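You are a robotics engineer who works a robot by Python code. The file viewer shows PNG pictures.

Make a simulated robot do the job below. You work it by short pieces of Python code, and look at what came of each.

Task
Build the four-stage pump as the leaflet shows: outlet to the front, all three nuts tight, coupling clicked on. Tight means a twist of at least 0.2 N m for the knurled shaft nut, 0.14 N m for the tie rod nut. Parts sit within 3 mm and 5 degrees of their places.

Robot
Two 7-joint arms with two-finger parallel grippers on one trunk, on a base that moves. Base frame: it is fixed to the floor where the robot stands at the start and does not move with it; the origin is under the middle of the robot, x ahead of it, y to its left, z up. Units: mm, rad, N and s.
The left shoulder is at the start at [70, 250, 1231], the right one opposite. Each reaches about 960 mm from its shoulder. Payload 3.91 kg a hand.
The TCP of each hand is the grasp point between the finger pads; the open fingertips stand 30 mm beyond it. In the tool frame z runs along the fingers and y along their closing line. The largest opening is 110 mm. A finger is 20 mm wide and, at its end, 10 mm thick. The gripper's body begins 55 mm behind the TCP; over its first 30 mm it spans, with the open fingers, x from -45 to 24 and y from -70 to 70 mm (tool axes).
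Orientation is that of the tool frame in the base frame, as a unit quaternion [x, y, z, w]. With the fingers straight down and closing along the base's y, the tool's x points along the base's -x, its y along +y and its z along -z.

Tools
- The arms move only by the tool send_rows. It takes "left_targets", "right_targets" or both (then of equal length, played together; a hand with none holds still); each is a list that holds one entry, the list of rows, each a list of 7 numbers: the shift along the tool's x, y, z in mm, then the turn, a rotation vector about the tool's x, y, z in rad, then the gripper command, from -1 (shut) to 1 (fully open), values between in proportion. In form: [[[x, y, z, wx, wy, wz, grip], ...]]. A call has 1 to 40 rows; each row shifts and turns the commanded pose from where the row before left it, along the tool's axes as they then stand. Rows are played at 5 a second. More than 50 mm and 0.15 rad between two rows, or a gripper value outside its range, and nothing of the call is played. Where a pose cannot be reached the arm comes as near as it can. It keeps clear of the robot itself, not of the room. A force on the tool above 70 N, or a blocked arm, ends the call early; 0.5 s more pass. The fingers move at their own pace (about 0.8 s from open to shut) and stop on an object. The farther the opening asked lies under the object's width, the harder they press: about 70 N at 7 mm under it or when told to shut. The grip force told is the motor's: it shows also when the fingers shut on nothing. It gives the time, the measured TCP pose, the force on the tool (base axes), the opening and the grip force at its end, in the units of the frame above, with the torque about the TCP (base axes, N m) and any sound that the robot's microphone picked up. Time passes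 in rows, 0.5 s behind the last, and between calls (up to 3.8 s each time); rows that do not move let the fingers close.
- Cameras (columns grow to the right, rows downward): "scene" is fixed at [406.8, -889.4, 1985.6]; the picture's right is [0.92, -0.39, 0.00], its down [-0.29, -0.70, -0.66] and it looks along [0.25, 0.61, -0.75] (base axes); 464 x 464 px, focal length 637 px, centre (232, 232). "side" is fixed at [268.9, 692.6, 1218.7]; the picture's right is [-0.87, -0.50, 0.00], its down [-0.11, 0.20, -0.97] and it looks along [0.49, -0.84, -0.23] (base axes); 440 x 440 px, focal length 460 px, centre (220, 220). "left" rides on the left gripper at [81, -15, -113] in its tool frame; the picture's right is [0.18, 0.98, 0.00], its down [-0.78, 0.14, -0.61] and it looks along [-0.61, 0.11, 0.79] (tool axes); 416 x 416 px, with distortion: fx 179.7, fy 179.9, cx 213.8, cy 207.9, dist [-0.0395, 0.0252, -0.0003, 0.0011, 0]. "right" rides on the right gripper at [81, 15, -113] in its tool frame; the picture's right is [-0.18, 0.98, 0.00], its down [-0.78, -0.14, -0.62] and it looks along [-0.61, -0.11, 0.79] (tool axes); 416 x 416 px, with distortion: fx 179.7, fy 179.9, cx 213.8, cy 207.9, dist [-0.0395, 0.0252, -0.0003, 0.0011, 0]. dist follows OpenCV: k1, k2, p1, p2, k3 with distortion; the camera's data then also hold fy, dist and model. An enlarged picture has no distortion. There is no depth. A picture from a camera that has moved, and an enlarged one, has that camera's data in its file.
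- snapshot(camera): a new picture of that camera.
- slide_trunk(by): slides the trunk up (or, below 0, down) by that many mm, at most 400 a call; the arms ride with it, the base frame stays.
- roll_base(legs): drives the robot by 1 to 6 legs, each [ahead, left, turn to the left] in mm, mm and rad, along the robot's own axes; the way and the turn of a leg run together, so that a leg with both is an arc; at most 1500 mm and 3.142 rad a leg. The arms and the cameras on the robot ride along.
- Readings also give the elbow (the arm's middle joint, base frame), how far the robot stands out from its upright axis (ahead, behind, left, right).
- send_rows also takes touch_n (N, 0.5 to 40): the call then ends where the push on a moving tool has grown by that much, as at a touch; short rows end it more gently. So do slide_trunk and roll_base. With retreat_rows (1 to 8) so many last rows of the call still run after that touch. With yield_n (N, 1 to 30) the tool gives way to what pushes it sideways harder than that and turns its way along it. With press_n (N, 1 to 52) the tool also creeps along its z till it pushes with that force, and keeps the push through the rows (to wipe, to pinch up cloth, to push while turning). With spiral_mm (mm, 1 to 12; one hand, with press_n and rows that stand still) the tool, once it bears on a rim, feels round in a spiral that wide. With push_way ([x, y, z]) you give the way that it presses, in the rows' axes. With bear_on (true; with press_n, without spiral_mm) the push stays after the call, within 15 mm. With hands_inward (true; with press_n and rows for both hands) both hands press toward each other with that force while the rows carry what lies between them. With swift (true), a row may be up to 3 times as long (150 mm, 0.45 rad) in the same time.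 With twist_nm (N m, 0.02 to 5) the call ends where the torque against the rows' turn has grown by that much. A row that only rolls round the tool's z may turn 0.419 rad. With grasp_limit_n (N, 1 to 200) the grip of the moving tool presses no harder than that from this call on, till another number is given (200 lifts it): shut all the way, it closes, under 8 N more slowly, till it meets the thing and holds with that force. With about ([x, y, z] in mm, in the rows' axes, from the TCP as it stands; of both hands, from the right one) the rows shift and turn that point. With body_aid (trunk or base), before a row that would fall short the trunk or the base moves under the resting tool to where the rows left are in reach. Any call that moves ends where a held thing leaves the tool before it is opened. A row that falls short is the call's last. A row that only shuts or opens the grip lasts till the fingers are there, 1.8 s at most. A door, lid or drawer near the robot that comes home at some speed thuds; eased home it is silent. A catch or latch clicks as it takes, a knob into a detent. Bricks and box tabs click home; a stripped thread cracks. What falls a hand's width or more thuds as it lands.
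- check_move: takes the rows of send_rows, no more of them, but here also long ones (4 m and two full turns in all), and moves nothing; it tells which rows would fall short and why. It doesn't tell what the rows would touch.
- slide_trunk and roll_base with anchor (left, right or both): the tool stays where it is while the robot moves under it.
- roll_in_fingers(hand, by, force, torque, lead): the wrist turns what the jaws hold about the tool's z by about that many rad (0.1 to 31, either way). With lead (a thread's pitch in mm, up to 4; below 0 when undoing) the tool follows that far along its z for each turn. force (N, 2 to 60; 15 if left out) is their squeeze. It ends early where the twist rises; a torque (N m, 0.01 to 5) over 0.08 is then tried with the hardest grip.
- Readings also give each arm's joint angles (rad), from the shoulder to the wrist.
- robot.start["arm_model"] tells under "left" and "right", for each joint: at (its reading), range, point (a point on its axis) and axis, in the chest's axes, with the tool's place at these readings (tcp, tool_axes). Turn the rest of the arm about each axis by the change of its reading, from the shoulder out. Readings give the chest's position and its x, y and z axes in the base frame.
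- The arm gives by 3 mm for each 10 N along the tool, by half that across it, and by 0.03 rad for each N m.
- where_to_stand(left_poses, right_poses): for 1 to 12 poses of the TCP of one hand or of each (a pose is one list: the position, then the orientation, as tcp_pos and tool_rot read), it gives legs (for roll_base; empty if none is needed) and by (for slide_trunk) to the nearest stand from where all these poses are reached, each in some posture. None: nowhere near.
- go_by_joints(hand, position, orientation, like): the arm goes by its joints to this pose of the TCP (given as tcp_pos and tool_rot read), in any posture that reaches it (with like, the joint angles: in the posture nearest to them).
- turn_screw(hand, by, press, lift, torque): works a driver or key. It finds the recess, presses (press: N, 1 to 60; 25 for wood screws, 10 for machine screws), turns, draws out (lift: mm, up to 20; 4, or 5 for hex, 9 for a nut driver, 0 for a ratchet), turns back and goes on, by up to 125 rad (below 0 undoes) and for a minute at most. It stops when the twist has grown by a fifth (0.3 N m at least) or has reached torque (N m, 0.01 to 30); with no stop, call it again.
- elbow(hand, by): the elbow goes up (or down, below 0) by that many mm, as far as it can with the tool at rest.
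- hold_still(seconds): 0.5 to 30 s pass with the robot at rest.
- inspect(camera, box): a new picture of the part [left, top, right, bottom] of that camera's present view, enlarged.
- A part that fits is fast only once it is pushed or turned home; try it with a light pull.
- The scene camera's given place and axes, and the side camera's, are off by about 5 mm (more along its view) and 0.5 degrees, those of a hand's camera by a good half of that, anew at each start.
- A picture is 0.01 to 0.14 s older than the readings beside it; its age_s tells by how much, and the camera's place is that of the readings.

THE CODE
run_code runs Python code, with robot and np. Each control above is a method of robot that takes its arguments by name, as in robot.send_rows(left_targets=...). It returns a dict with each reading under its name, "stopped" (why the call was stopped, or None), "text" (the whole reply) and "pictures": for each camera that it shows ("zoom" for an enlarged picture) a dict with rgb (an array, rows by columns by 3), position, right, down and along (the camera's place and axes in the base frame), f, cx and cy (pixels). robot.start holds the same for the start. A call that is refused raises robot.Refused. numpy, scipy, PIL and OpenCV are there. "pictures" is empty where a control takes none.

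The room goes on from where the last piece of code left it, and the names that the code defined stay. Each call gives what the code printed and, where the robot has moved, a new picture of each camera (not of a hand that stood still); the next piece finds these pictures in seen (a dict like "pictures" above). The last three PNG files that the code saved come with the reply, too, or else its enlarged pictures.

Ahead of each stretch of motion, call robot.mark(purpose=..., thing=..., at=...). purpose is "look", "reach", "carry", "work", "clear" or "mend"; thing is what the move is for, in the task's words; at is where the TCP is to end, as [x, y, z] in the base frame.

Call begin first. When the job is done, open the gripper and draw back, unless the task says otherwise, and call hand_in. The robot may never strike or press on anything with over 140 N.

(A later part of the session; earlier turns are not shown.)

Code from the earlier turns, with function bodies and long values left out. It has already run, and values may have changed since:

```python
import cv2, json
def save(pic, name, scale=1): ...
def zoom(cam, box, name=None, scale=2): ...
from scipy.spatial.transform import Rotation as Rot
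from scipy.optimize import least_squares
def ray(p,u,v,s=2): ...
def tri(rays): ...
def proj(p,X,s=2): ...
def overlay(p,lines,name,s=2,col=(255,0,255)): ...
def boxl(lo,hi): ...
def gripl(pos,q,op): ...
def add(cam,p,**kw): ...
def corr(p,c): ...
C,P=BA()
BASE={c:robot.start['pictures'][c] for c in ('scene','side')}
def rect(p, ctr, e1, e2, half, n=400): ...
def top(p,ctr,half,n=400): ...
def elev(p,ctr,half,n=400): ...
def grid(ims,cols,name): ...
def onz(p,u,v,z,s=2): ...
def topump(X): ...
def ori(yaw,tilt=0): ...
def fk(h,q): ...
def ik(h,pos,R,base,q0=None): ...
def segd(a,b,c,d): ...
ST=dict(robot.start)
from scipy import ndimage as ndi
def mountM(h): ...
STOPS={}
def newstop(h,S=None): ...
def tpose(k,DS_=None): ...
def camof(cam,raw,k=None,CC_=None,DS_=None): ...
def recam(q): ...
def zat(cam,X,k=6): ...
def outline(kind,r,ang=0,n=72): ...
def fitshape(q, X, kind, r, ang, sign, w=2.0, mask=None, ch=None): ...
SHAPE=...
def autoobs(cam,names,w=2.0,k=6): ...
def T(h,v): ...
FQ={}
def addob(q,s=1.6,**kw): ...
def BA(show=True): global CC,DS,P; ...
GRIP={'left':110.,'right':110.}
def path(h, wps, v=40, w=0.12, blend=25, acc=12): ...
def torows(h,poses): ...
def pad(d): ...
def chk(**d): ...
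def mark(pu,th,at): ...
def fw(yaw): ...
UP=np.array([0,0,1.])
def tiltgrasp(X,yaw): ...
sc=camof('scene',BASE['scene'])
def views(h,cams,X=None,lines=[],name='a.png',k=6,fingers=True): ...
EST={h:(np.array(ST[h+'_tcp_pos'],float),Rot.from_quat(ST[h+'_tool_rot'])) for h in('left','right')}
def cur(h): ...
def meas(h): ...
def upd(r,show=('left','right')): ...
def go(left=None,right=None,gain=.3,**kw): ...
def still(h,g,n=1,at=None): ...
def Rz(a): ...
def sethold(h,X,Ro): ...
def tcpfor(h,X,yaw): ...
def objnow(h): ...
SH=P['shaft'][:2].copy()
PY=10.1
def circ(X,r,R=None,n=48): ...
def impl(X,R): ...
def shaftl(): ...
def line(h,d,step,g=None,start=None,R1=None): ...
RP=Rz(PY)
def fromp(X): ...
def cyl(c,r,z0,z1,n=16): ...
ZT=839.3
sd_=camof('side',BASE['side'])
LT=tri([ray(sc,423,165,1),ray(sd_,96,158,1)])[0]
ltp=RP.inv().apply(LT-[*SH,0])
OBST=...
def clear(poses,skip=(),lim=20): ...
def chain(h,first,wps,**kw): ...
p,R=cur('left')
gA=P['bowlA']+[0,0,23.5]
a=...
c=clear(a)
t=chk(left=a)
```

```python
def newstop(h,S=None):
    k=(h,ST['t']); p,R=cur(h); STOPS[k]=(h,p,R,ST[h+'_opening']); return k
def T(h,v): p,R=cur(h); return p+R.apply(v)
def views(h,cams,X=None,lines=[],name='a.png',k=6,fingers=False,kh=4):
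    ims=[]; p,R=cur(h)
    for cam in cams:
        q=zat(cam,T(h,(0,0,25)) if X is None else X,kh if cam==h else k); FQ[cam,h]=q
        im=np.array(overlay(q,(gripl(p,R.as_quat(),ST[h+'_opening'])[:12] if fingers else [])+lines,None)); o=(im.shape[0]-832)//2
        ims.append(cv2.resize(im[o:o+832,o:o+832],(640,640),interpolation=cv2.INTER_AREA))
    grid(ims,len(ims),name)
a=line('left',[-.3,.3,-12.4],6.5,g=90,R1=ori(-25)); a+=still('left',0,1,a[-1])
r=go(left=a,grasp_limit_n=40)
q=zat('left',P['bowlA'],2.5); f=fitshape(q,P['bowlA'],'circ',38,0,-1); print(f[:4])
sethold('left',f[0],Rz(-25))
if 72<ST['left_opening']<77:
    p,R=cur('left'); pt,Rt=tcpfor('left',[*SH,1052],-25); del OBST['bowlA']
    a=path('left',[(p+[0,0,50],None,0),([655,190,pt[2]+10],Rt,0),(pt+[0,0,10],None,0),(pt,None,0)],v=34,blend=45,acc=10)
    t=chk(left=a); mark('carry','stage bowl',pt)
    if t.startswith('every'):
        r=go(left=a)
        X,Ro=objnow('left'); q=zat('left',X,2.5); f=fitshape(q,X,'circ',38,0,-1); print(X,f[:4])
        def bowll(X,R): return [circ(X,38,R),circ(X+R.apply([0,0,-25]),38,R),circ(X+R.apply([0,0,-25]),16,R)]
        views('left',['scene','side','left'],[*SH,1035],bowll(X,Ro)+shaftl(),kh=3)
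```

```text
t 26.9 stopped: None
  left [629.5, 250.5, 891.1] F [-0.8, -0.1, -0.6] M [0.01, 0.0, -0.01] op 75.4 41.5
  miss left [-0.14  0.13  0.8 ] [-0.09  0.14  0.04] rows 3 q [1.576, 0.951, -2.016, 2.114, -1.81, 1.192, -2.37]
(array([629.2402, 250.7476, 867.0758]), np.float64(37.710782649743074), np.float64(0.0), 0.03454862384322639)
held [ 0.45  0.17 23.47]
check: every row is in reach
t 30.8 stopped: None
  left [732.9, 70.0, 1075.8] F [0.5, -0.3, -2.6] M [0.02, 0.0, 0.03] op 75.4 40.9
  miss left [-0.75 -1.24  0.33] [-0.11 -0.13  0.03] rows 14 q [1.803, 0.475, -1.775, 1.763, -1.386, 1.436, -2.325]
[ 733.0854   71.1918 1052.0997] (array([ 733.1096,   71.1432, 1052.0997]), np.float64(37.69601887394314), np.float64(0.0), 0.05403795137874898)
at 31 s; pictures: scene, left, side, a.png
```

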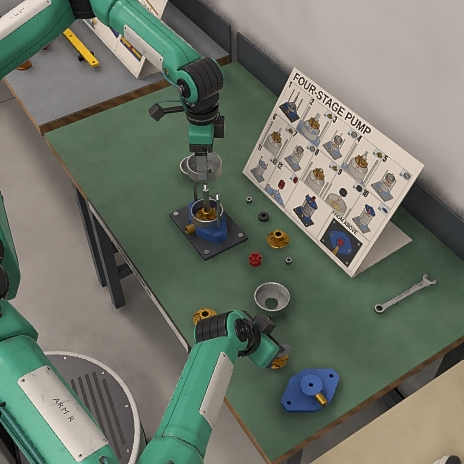

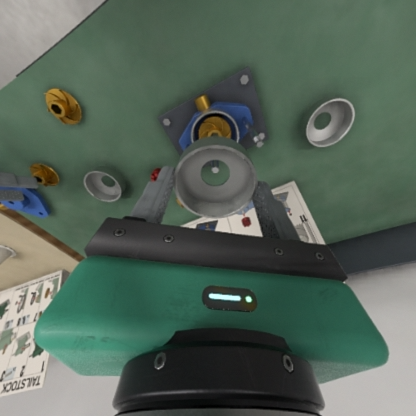

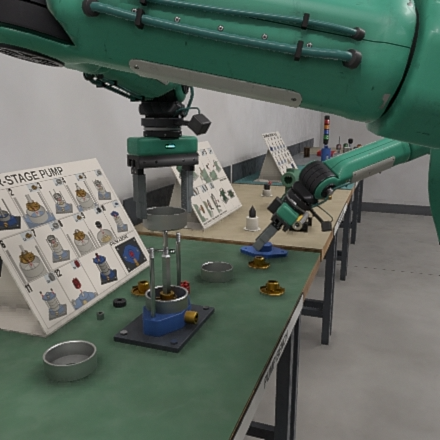

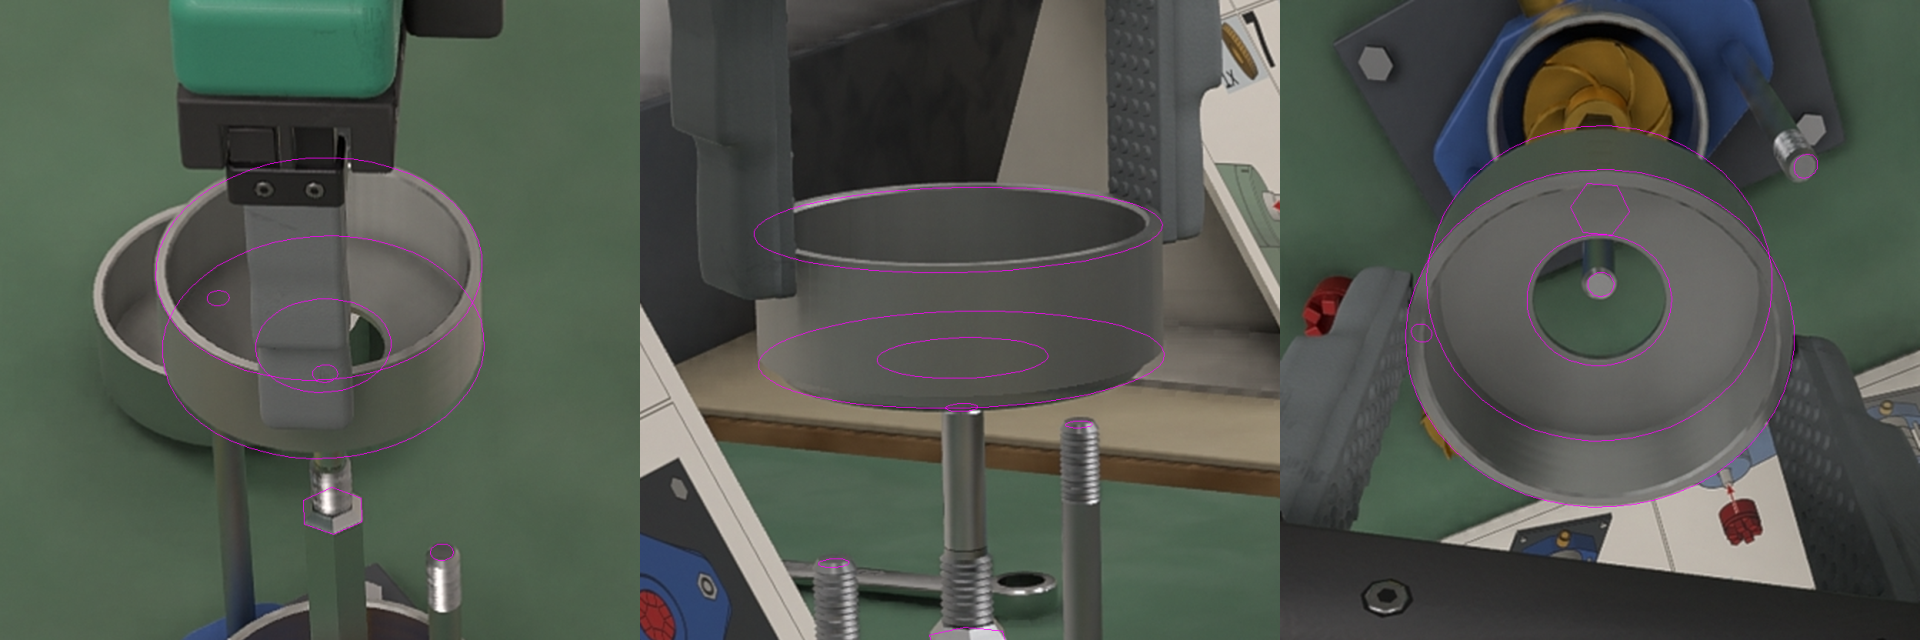

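```python
p,R=cur('left')
a=path('left',[([p[0]+.3,p[1]+.3,964.0],None,0)],v=16,acc=4)
clear([(x,Q,76) for x,Q,g in a])
mark('carry','stage bowl',a[-1][0])
r=go(left=a)
X,Ro=objnow('left'); print(X)
views('left',['scene','side','left'],[*SH,915],bowll(X,Ro)[:2]+[circ([*SH,902.5],38)],kh=3)
grid([elev(FQ[c,'left'],[*SH,915],45,900) for c in('scene','side')],2,'b.png')
views('left',['side'],[*SH,1010],[],'c.png')
```

```text
clearance {'rodL': (14.5, 7), 'rodR': (13.4, 6), 'shaft': (1.5, 10)}
t 33.3 stopped: None
  left [734.3, 71.0, 964.5] F [0.3, 0.4, -3.0] M [0.02, 0.02, -0.04] op 75.4 40.8
  miss left [ 0.57 -0.17  0.5 ] [ 0.06 -0.    0.02] rows 11 q [1.656, 0.454, -1.876, 1.745, -1.541, 1.29, -2.302]
[733.5579  71.4483 940.6834]
at 33 s; pictures: scene, left, side, a.png, b.png, c.png
```

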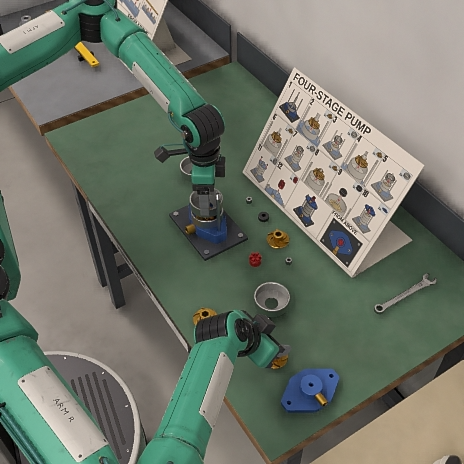

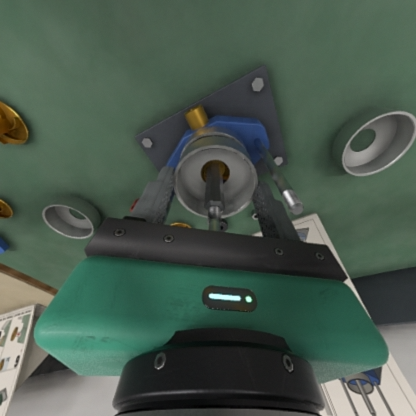

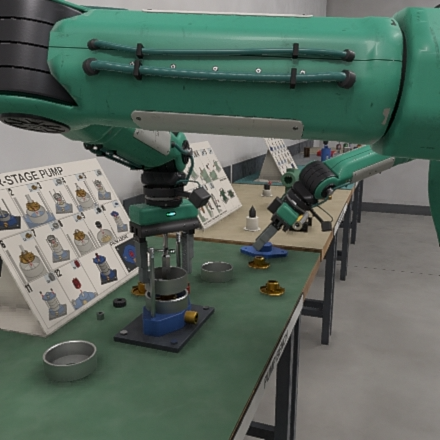

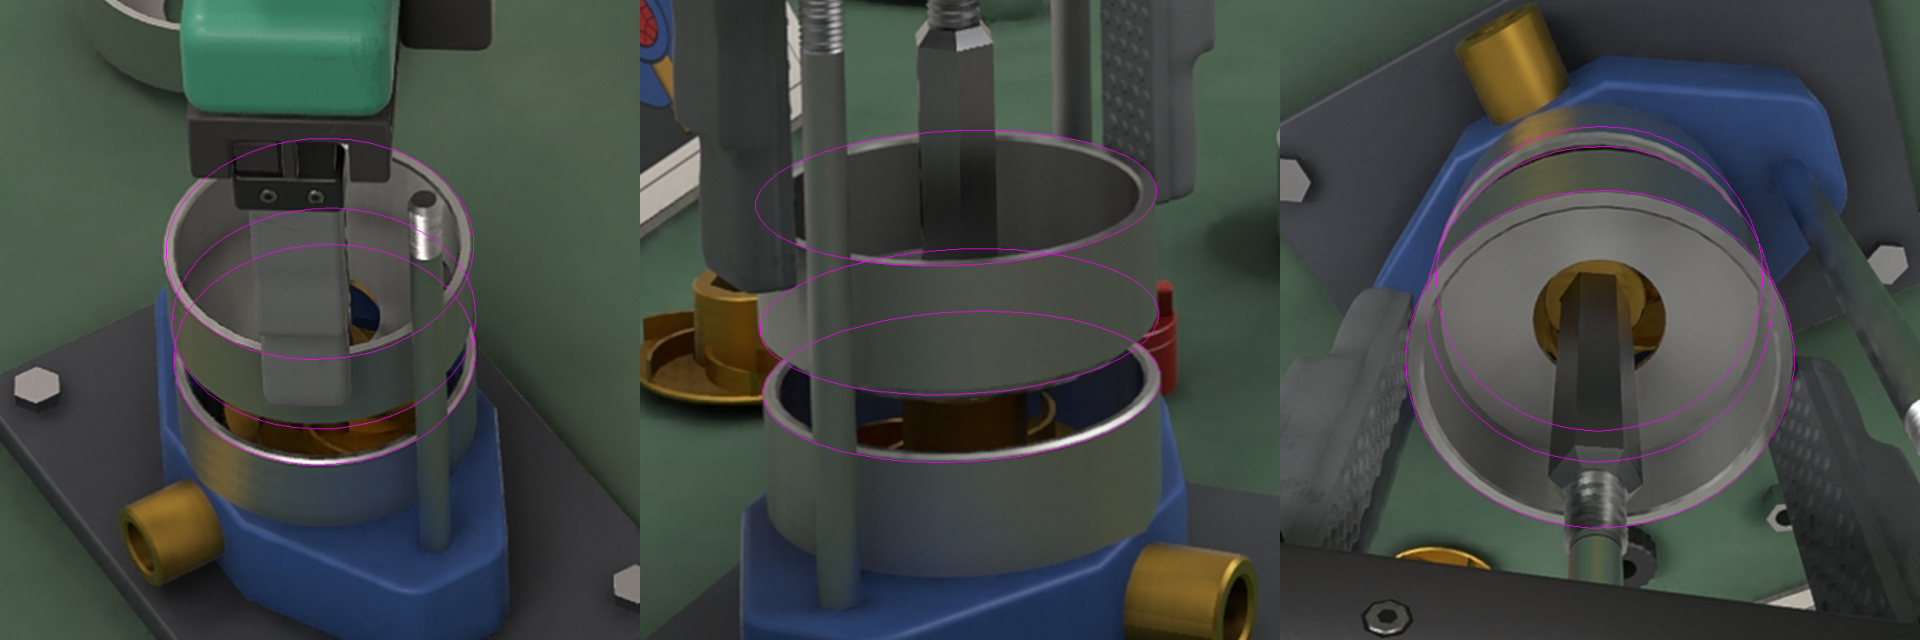

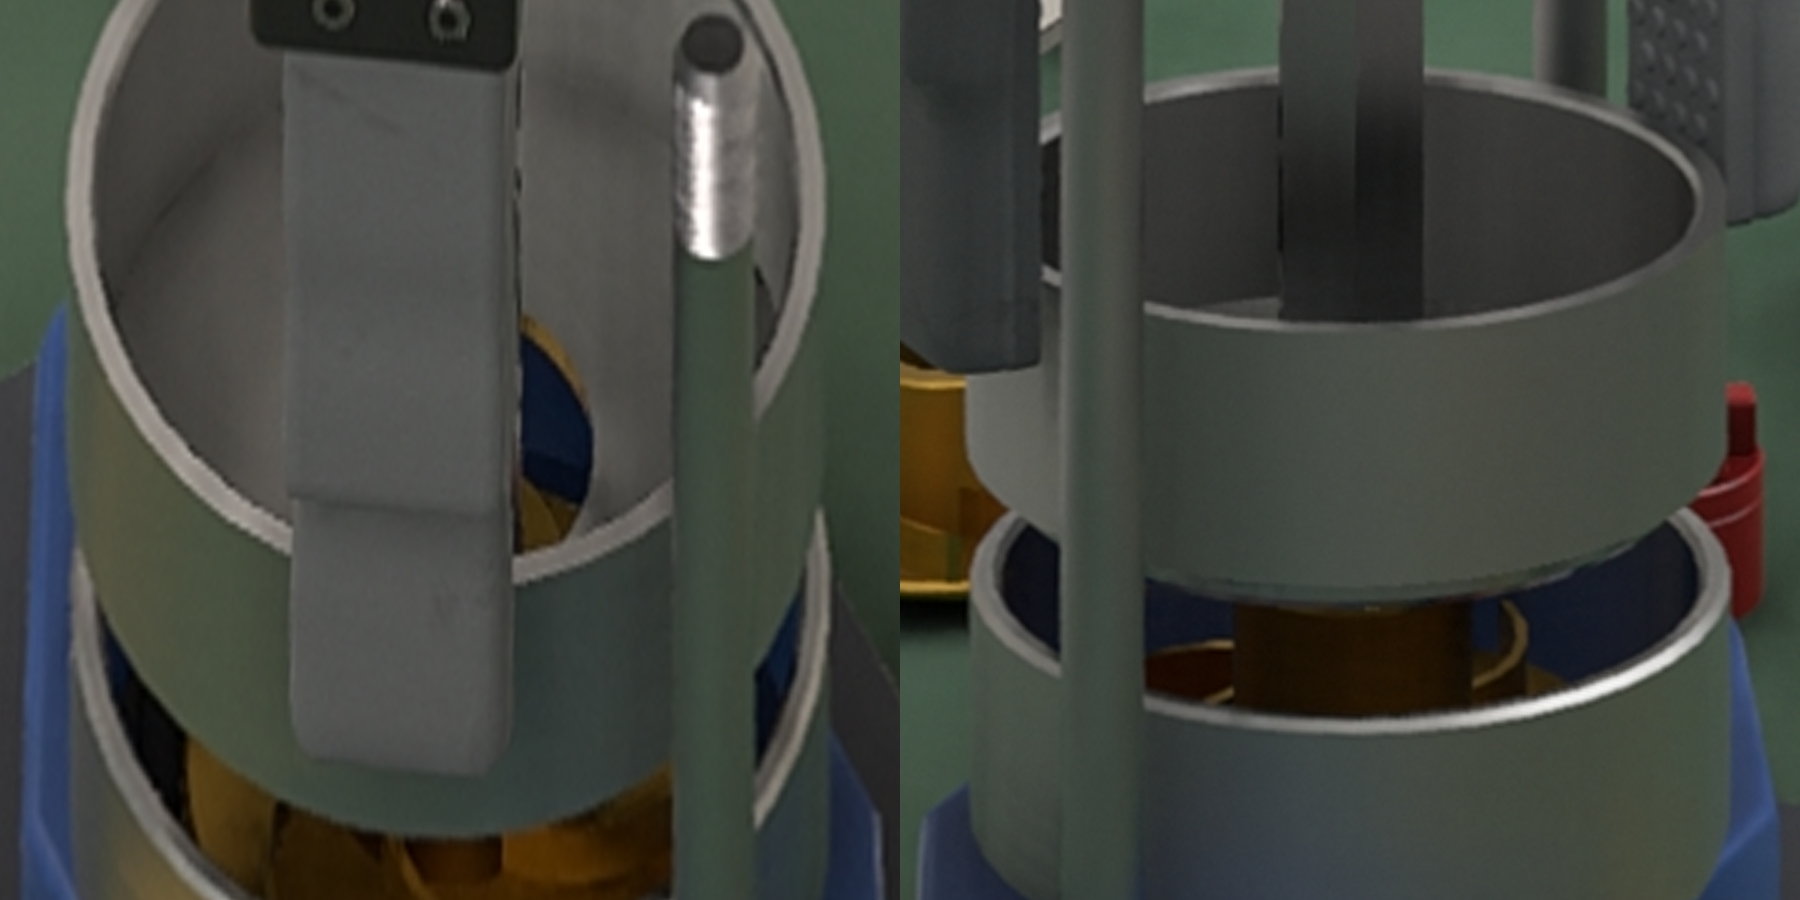

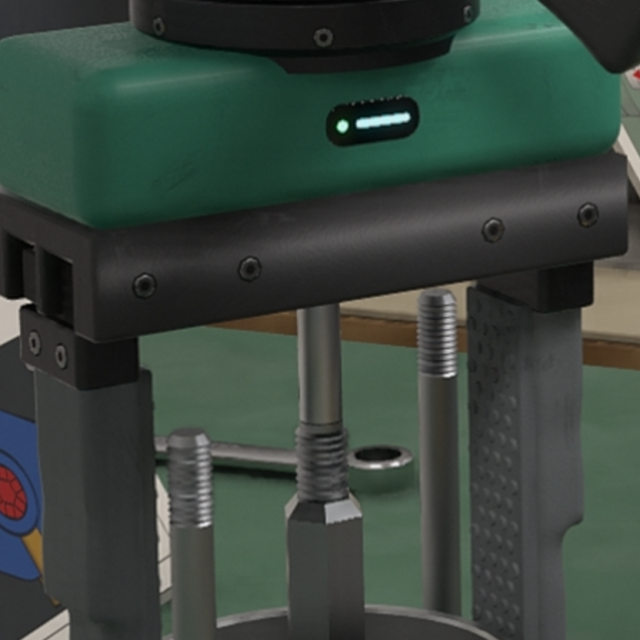

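```python
a=line('left',[.2,-1.0,-.8],2); a+=line('left',[0,0,-14.4],1.2,start=a[-1])
r=go(left=a,touch_n=3)
X,Ro=objnow('left'); print(X)
grid([elev(zat(c,[*SH,915]),[*SH,915],45,900) for c in('scene','side')],2,'b.png')
```

```text
t 34.5 stopped: stopped in row 3 (left hand): the force on the tool changed by as much as was asked; the commanded pose now lies on the row's line, as far along as the tool got
  left [733.7, 70.4, 963.6] F [0.4, 1.5, 0.2] M [-0.08, -0.03, 0.0] op 75.4 41.0
  extra {'stopped in row 3 (left hand)': "the force on the tool changed by as much as was asked; the commanded pose now lies on the row's line, as far along as the tool got"}
  miss left [-0.4   0.28 14.65] [-0.07  0.02  0.01] rows 13 q [1.655, 0.45, -1.876, 1.742, -1.543, 1.29, -2.302]
[733.3569  70.7213 940.1333]
at 35 s; pictures: scene, side, b.png
```

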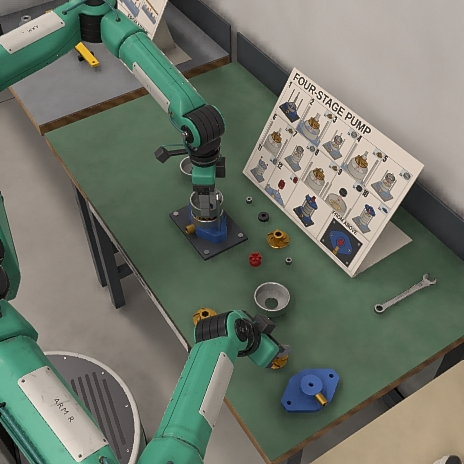

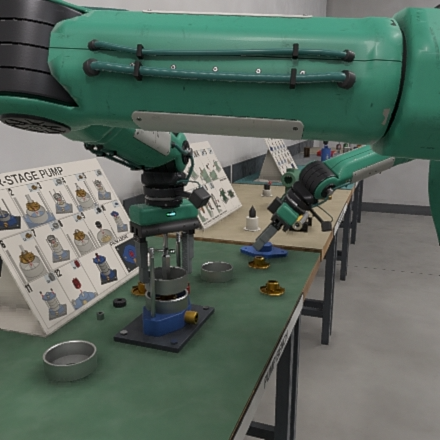

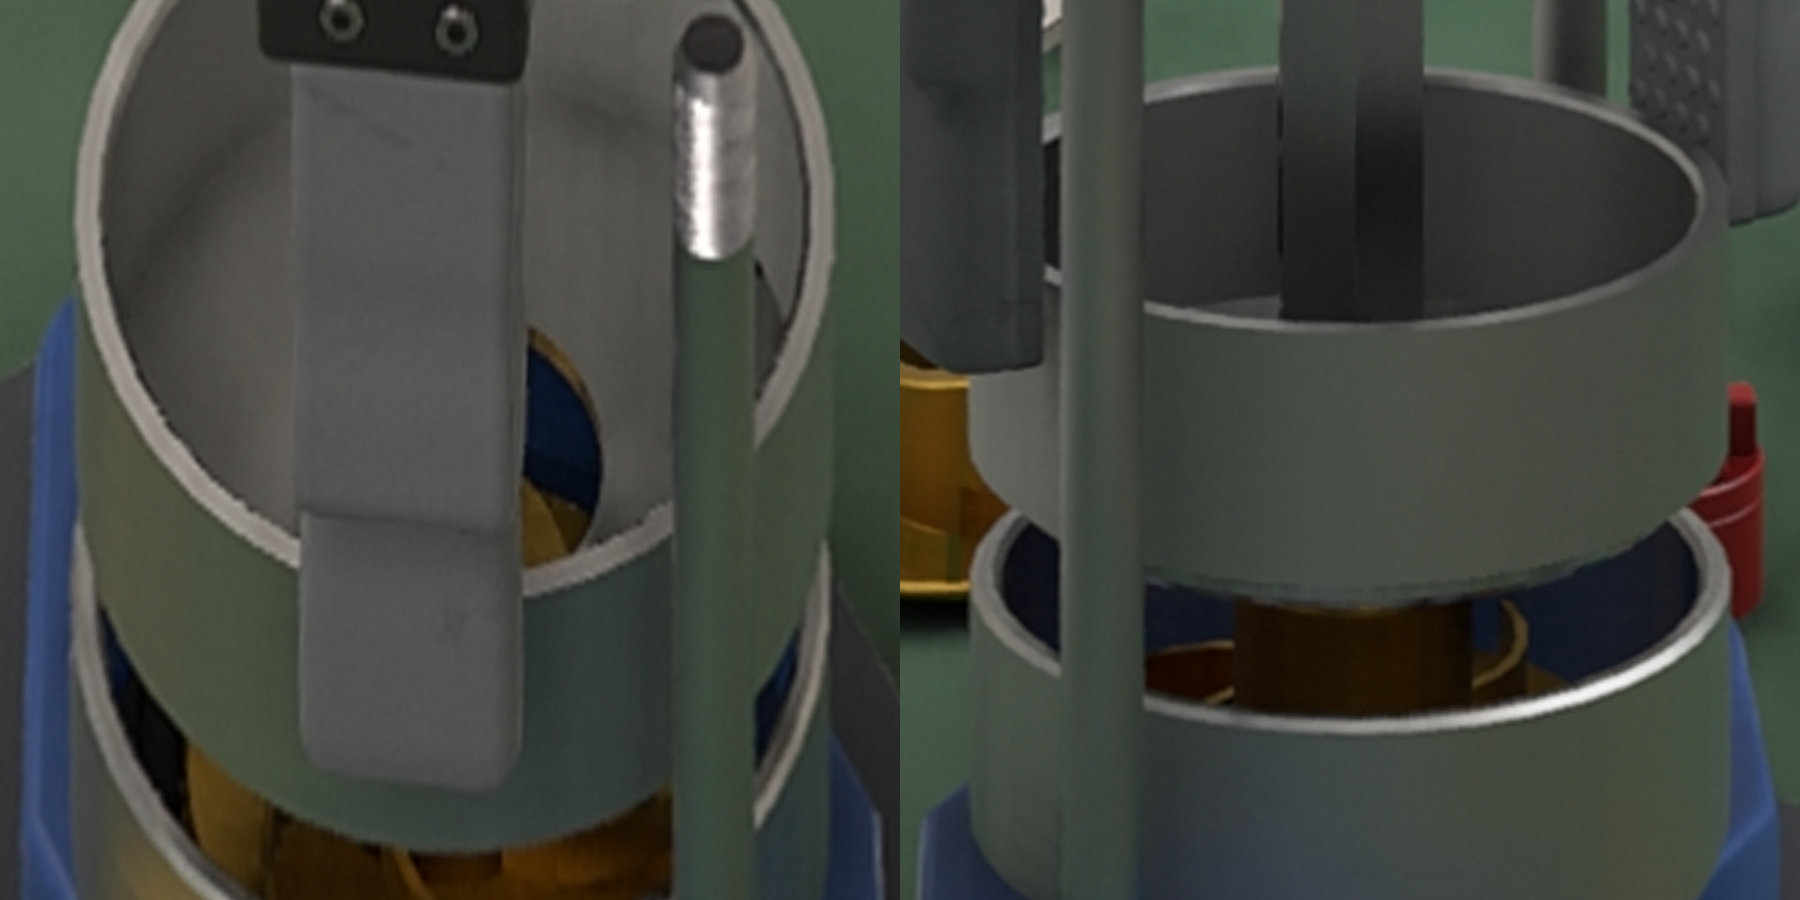

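```python
mark('clear','stage bowl',cur('left')[0]+[0,0,100])
r=go(left=still('left',84))
grid([elev(zat(c,[*SH,915]),[*SH,915],45,900) for c in('scene','side')],2,'b.png')
```

```text
t 35.1 stopped: None
  left [733.1, 70.3, 963.9] F [0.4, -0.9, -0.1] M [0.02, 0.0, -0.01] op 84.1 0.0
  extra {'left_mean force': [-0.05, 0.54, -0.14], 'right_mean force': [-0.22, -0.12, 0.14]}
  miss left [-0.6 -0.1  0.3] [-0.14  0.15 -0.1 ] rows 1 q [1.655, 0.45, -1.876, 1.745, -1.543, 1.29, -2.3]
at 35 s; pictures: scene, left, side, b.png
```

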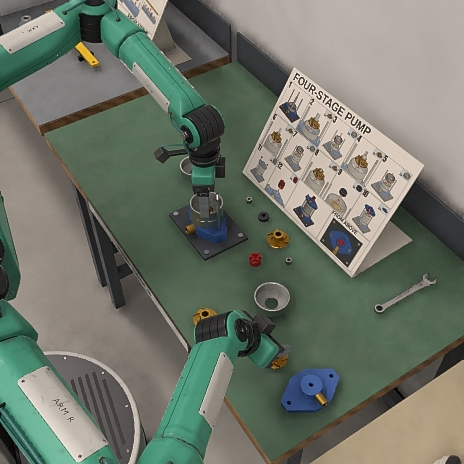

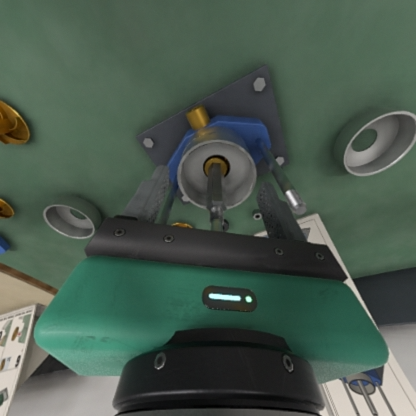

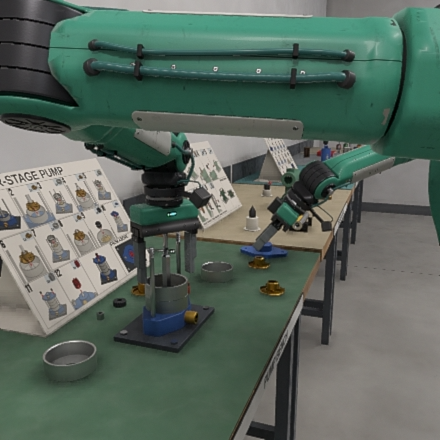

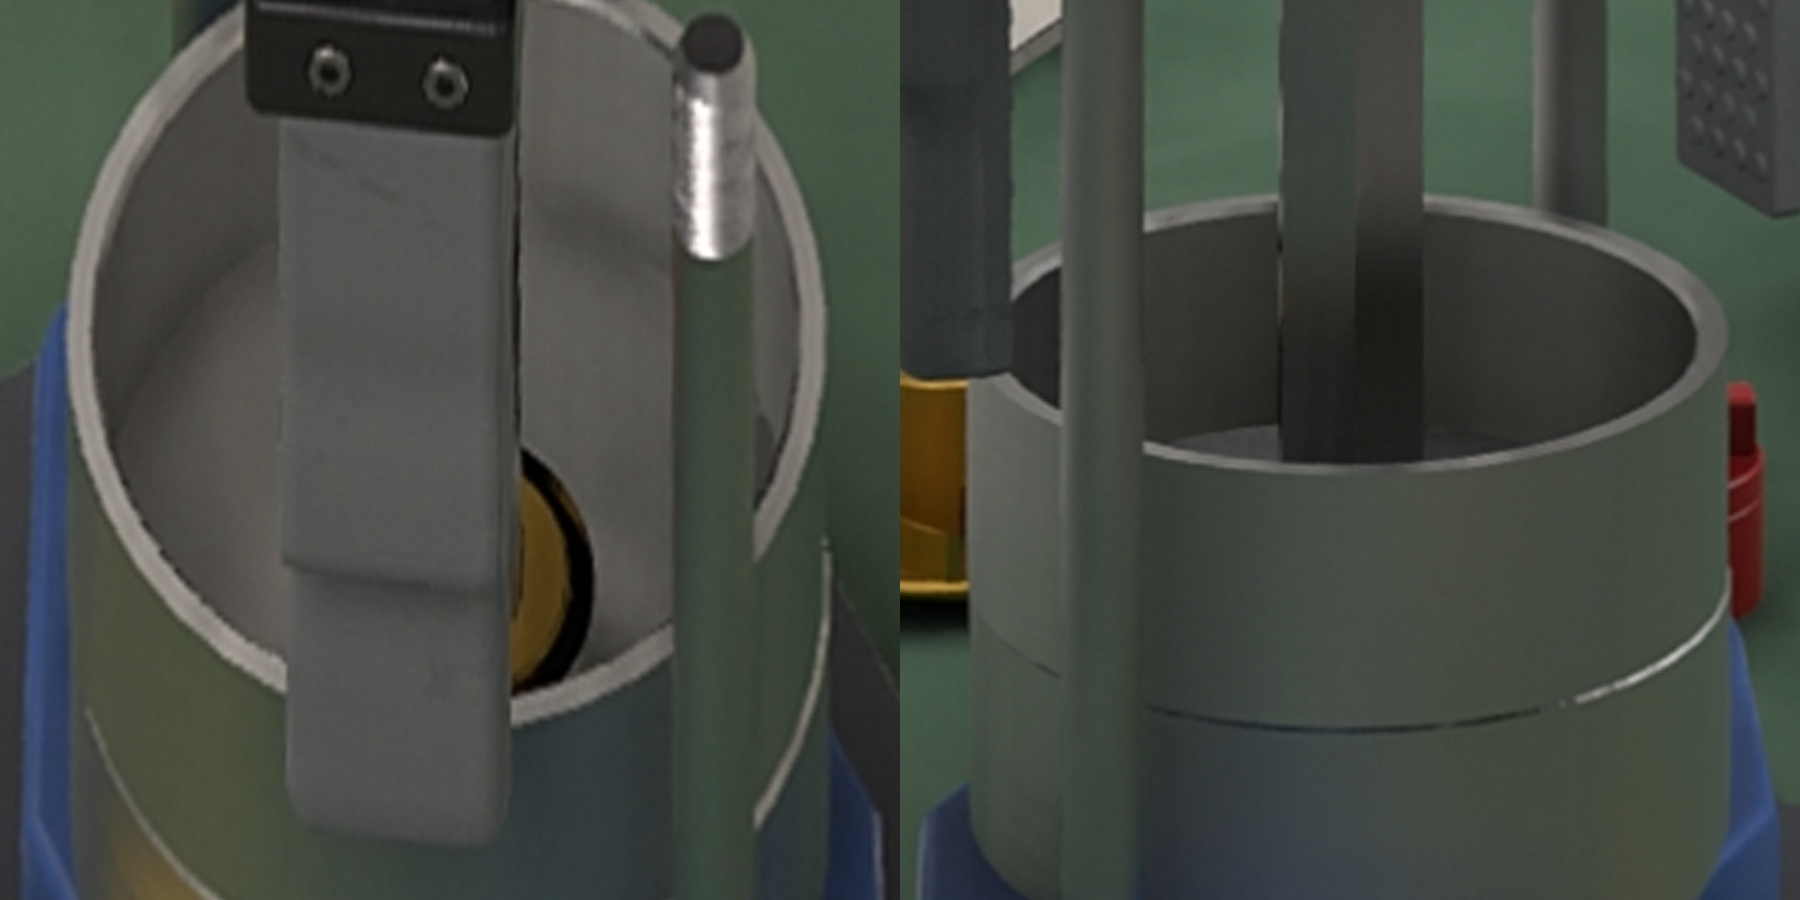

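```python
OBST['stack']=cyl(SH,37,876,926.7,48)
p,R=cur('left'); gB=P['bowlB']+[0,0,18]
a=path('left',[([p[0],p[1],1072],None,84),([gB[0],gB[1],1062],ori(-25),94)],v=30,blend=30,acc=10)
gr=tiltgrasp(P['imp4']+[-.3,-.9,0],17.4)
b=path('right',[(gr+4*UP,ori(17.4,40),42)],v=8,acc=4)
c=clear(a[1:]); clear(b); t=chk(left=a,right=b)
mark('reach','impeller',gr)
r=go(left=a,right=b)
def hubfit(h,X,ang):
    # hub top in 3D from the hand camera, by the known size of the hex
    X=np.array(X,float); q=zat(h,X,6)
    for it in range(2):
        Y,rr,ang,e,im=fitshape(q,X,'hex',7.2,ang,1,w=4 if it==0 else 1); X=q['position']+(Y-q['position'])*7.19/rr
        print('  hub',Y.round(2),round(rr,3),round(ang,1),round(e,3),'->',X.round(2))
    return X,ang
hubfit('right',P['imp4'],7.5); print(P['imp4'],cur('right')[0])
views('right',['side','right'],P['imp4'],impl(P['imp4'],Rz(7.5)),fingers=True)
```

```text
clearance {'rodL': (14.7, 0), 'rodR': (13.4, 0)}
clearance {'imp4': (5.6, 5)}
check: every row is in reach
t 38.9 stopped: None
  left [772.6, 262.2, 1063.1] F [-0.4, -0.2, -0.4] M [0.02, 0.0, -0.02] op 94.4 0.0
  right [717.3, -316.2, 887.7] F [0.3, -0.9, -0.9] M [0.01, -0.01, 0.01] op 42.0 0.1
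  miss left [ 0.19 -0.3   1.1 ] [ 0.22 -0.05 -0.18] rows 13 q [1.803, 0.831, -1.826, 1.735, -1.433, 1.463, -2.705]
  miss right [-0.35  0.62  0.75] [0.1  0.03 0.14] rows 13 q [1.077, 1.232, -1.581, 2.093, -2.555, 0.737, -2.182]
  hub [ 729.6  -313.56  863.55] 7.075 7.4 0.021 -> [ 731.91 -313.07  862.66]
  hub [ 731.91 -313.07  862.66] 7.19 7.4 0.02 -> [ 731.91 -313.07  862.66]
[ 730.452  -312.0014  863.5497] [ 717.546  -316.6332  887.1748]
at 39 s; pictures: scene, right, left, side, a.png
```

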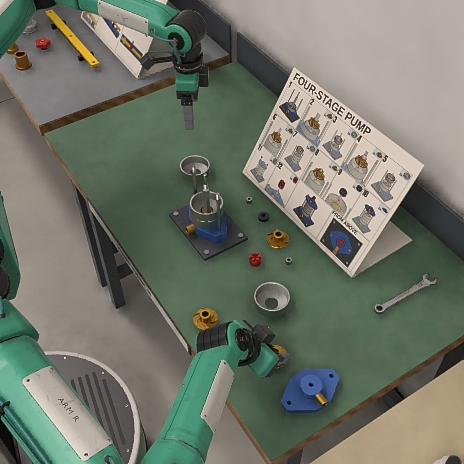

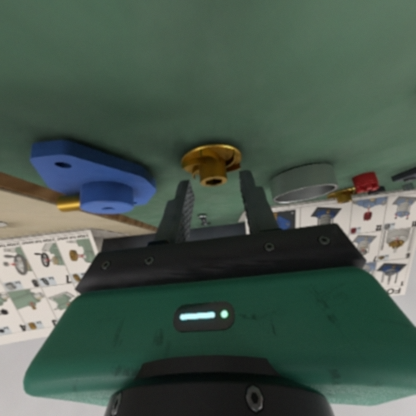

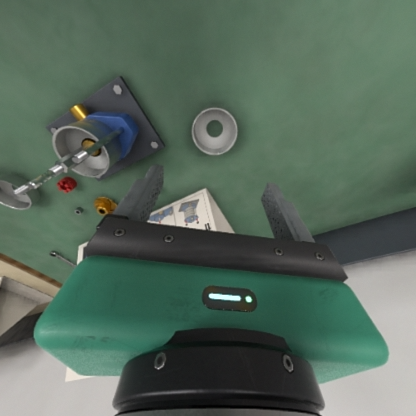

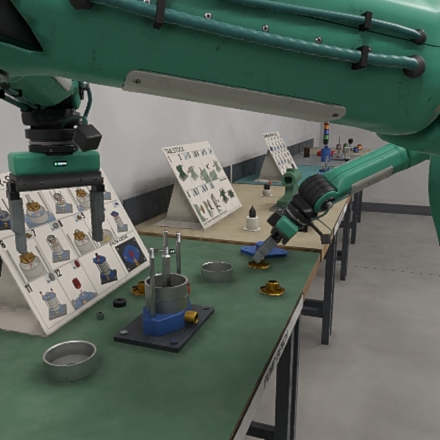

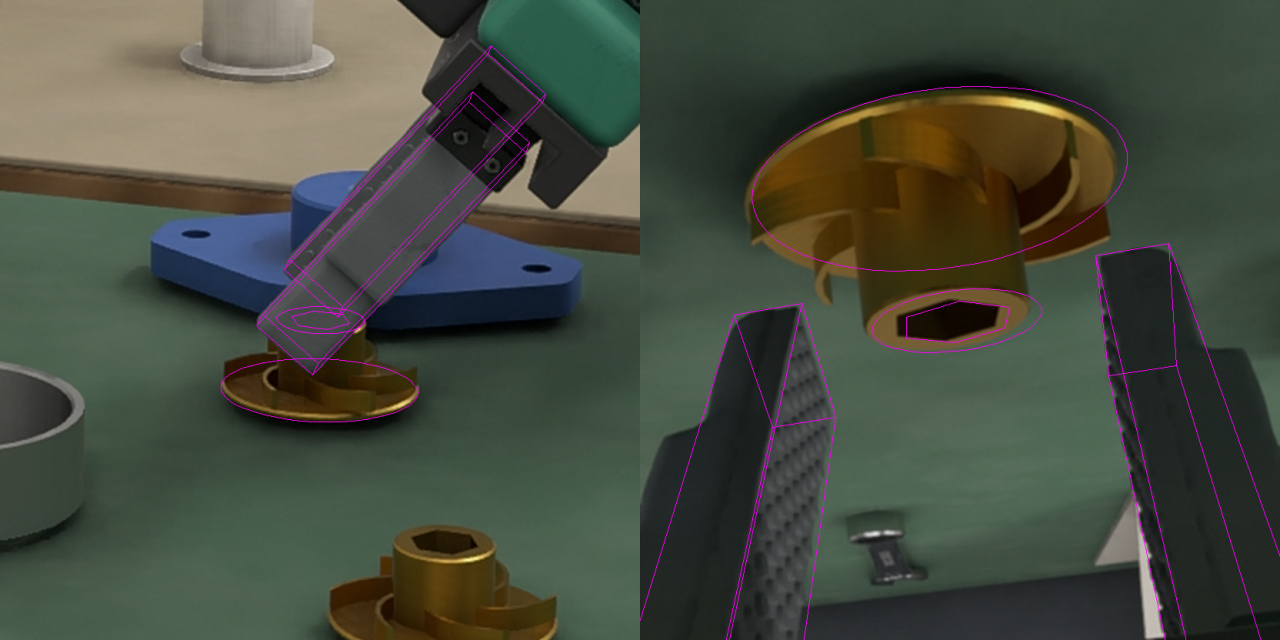

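```python
Xh=np.array([730.3,-313.4,863.3]); gr=tiltgrasp(Xh,17.4); p,R=cur('right')
r=go(right=[(gr,R,36),(gr,R,0)],grasp_limit_n=45)
X,ang=hubfit('right',Xh,7.4)
if 19.5<ST['right_opening']<24:
    sethold('right',Xh+cur('right')[0]-gr,Rz(ang)); del OBST['imp4']
    p,R=cur('right'); pt,Rt=tcpfor('right',[*SH,1048],PY)
    a=path('right',[(p+[0,0,70],None,0),([721,-90,pt[2]+12],Rt,0),(pt+[0,0,12],None,0),(pt,None,0)],v=40,blend=50,acc=11)
    c=clear(a); t=chk(right=a); mark('carry','impeller',pt)
    if t.startswith('every') and c>5:
        r=go(right=a)
        X,Ro=objnow('right'); print(X); hubfit('right',X,PY)
        views('right',['scene','side','left'],[*SH,1025],impl(X,Ro)+shaftl()); views('right',['right'],[*SH,1025],impl(X,Ro)+shaftl(),'b.png')
```

```text
t 40.2 stopped: None
  right [718.8, -317.4, 883.0] F [0.7, -0.3, 1.1] M [0.0, -0.03, -0.01] op 21.4 42.7
  miss right [ 1.   -0.08  0.3 ] [-0.01 -0.14  0.07] rows 2 q [1.066, 1.229, -1.58, 2.087, -2.573, 0.733, -2.171]
  hub [ 731.27 -313.31  863.3 ] 6.862 17.8 0.067 -> [ 738.12 -311.82  860.9 ]
  hub [ 738.12 -311.82  860.9 ] 7.188 17.9 0.07 -> [ 738.16 -311.81  860.88]
held [ 2.45 -0.02 23.28]
clearance {}
check: every row is in reach
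t 44.6 stopped: None
  right [719.1, 69.1, 1067.8] F [0.6, 0.1, -0.9] M [-0.02, 0.03, 0.03] op 21.4 42.2
  miss right [-1.28 -0.28  0.4 ] [-0.16 -0.27  0.13] rows 16 q [1.429, 0.223, -1.484, 1.963, -2.386, 1.642, -1.649]
[ 732.9365   71.4859 1048.1362]
  hub [ 733.26   71.56 1048.14] 6.839 10.2 0.078 -> [ 740.74   72.15 1045.57]
  hub [ 740.74   72.16 1045.57] 7.188 10.2 0.081 -> [ 740.79   72.16 1045.55]
at 45 s; pictures: scene, right, side, a.png, b.png
```

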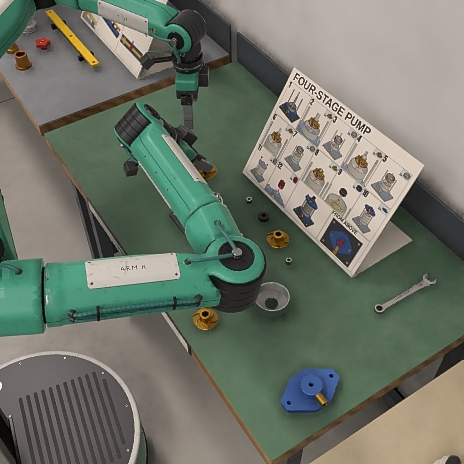

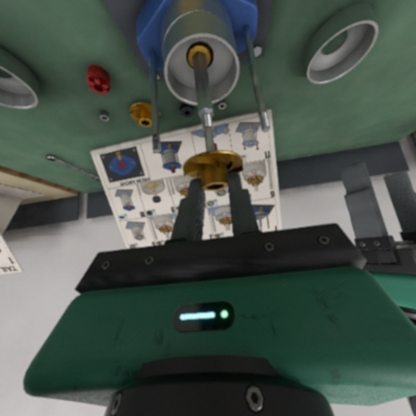

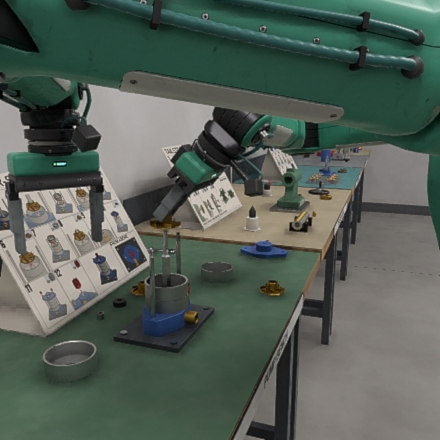

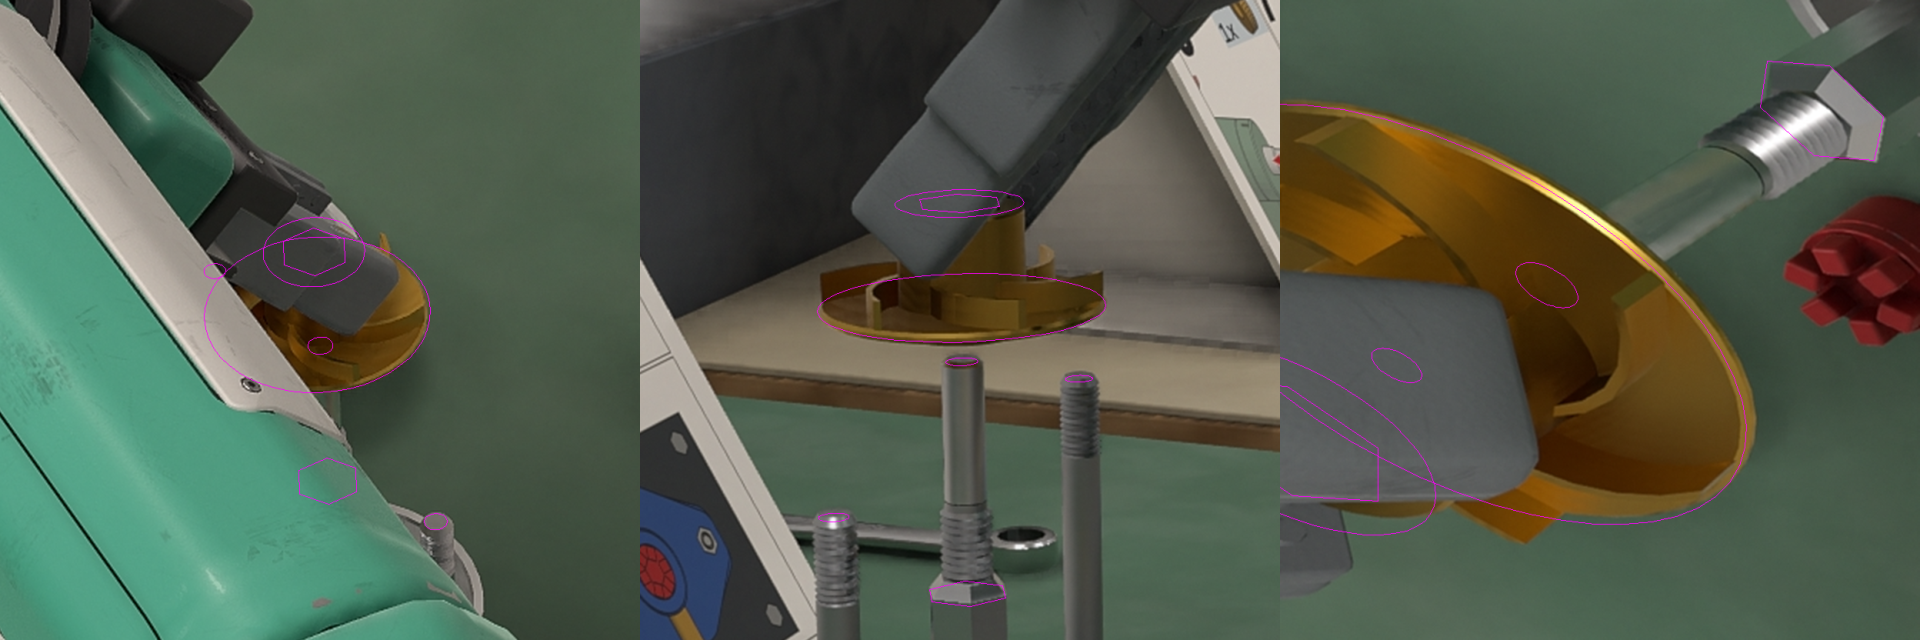

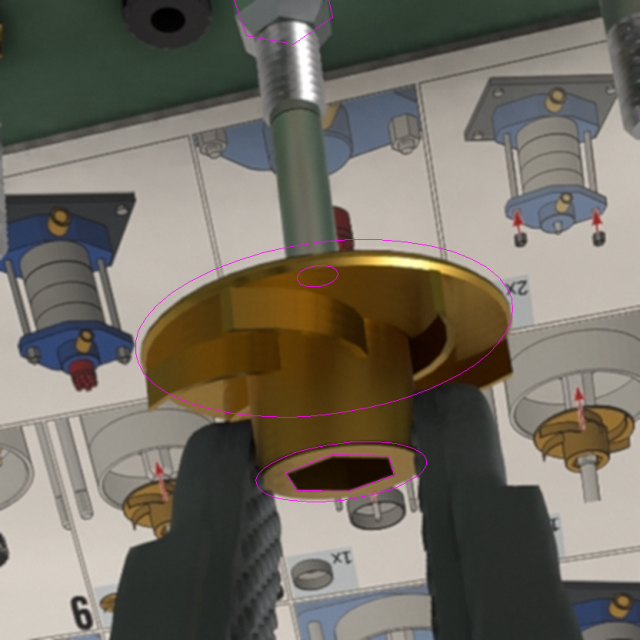

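```python
def edgefit(X,Ro,feats,prior=(3,3,3,.1,.1,.1),w=2.0,iters=4,verbose=True):
    # feats: (picture, closed curve points in object frame, outward normals, channel weights, sign, keep(fn of image normals, world points))
    X=np.array(X,float); x=np.zeros(6)
    for it in range(iters):
        obs=[]; Xc=X+x[:3]; Rc=Rot.from_rotvec(x[3:])*Ro
        for q,pts,tan,nrm,ch,sign,keep in feats:
            g=ndi.gaussian_filter(np.asarray(q['rgb']).astype(float)@np.array(ch,float),.7)
            W=Rc.apply(pts)+Xc; uv=proj(q,W,1); t=proj(q,W+Rc.apply(tan)*.1,1)-uv; t/=np.linalg.norm(t,axis=1,keepdims=True); n=np.c_[t[:,1],-t[:,0]]
            n*=np.sign(((proj(q,W+Rc.apply(nrm)*.1,1)-uv)*n).sum(1))[:,None]
            sc_=q['f']/((Xc-q['position'])@q['along']); ww=(w if it<2 else .7)*sc_; s=np.arange(-ww,ww,.1)
            S_=uv[:,None]+n[:,None]*s[None,:,None]; pr_=ndi.map_coordinates(g,[S_[...,1]-.5,S_[...,0]-.5],order=1,mode='nearest')
            d=np.gradient(pr_,axis=1)*10; d=abs(d) if sign==0 else sign*d; j=d.argmax(1); mx=d.max(1)
            wt=np.clip(d-.5*mx[:,None],0,None)*(abs(s[None]-s[j][:,None])<2.5)+1e-9; off=(wt*s).sum(1)/wt.sum(1)
            ok=(mx>2.5)&(uv.min(1)>3)&(uv.max(1)<g.shape[0]-3)
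            if keep is not None: ok&=keep(q,W,Rc.apply(nrm))
            obs.append((q,pts[ok],(uv+n*off[:,None])[ok],n[ok],sc_))
        def res(x):
            Rr=Rot.from_rotvec(x[3:])*Ro
            return np.concatenate([((proj(q,Rr.apply(p)+X+x[:3],1)-u)*n).sum(1)/s_/.15 for q,p,u,n,s_ in obs if len(p)]+[x/np.array(prior)])
        so=least_squares(res,x,loss='cauchy',x_scale=[1,1,1,.03,.03,.03]); x=so.x
    if verbose: print('  fit d',x[:3].round(2),'rot deg',np.degrees(x[3:]).round(2),'med',round(np.median(abs(so.fun))*.15,3),[len(o[1]) for o in obs])
    return X+x[:3],Rot.from_rotvec(x[3:])*Ro
def fcirc(r,z=0,n=72,c=(0,0)):
    a=np.linspace(0,2*np.pi,n,endpoint=False); N=np.c_[np.cos(a),np.sin(a),0*a]; return N*r+[c[0],c[1],z],np.c_[-np.sin(a),np.cos(a),0*a],N
def fhex(r,z=0,n=36):
    p,N=outline('hex',r,0,n); o=np.zeros(len(p)); return np.c_[p,o+z],np.c_[-N[:,1],N[:,0],o],np.c_[N,o]
def near(lim=0):
    def f(q,W,N):
        d=q['position']-W; d[:,2]=0; return (d*N).sum(1)/np.linalg.norm(d,axis=1)>lim
    return f
GREY=(1/3,1/3,1/3); BRASS=(1,-.3,-.7)
# the disc's lower edge, from the impeller that still stands on the bench
q1=zat('side',P['imp3']); q2=zat('scene',P['imp3'])
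for rr,z in((27,-20),(26.7,-20.5),(26.7,-20)):
    edgefit(P['imp3'],Rz(6.5),[(q,*fcirc(rr,z),BRASS,-1,near(-.1)) for q in(q1,q2)],prior=(3,3,3,1e-4,1e-4,1e-4))
def impfit(h,cams,z=-20,rr=26.8):
    X,Ro=objnow(h); F=[(zat(h,X,6),*fhex(7.18),GREY,1,None)]
    for c in cams: F.append((zat(c,X-[0,0,20],4 if c in('left','right') else 6),*fcirc(rr,z),BRASS,-1,near(-.05)))
    return edgefit(X,Ro,F)
X,Ro=impfit('right',['right','side','left','scene']); print(X,Ro.apply([0,0,1]))
views('right',['side','left','right'],[*SH,1025],impl(X,Ro)+shaftl())
```

```text
fit d [-0.18  0.14  0.95] rot deg [-0. -0. -0.] med 0.085 [38, 37]
  fit d [-0.09 -0.07  1.21] rot deg [-0. -0.  0.] med 0.061 [38, 37]
  fit d [-0.09 -0.07  0.71] rot deg [-0. -0.  0.] med 0.061 [38, 37]
  fit d [ 0.05  0.14 -0.01] rot deg [0.24 0.77 1.06] med 0.171 [36, 15, 37, 30, 21]
[ 732.9895   71.6275 1048.1254] [ 0.0121 -0.0033  0.9999]
at 45 s; pictures: a.png
```

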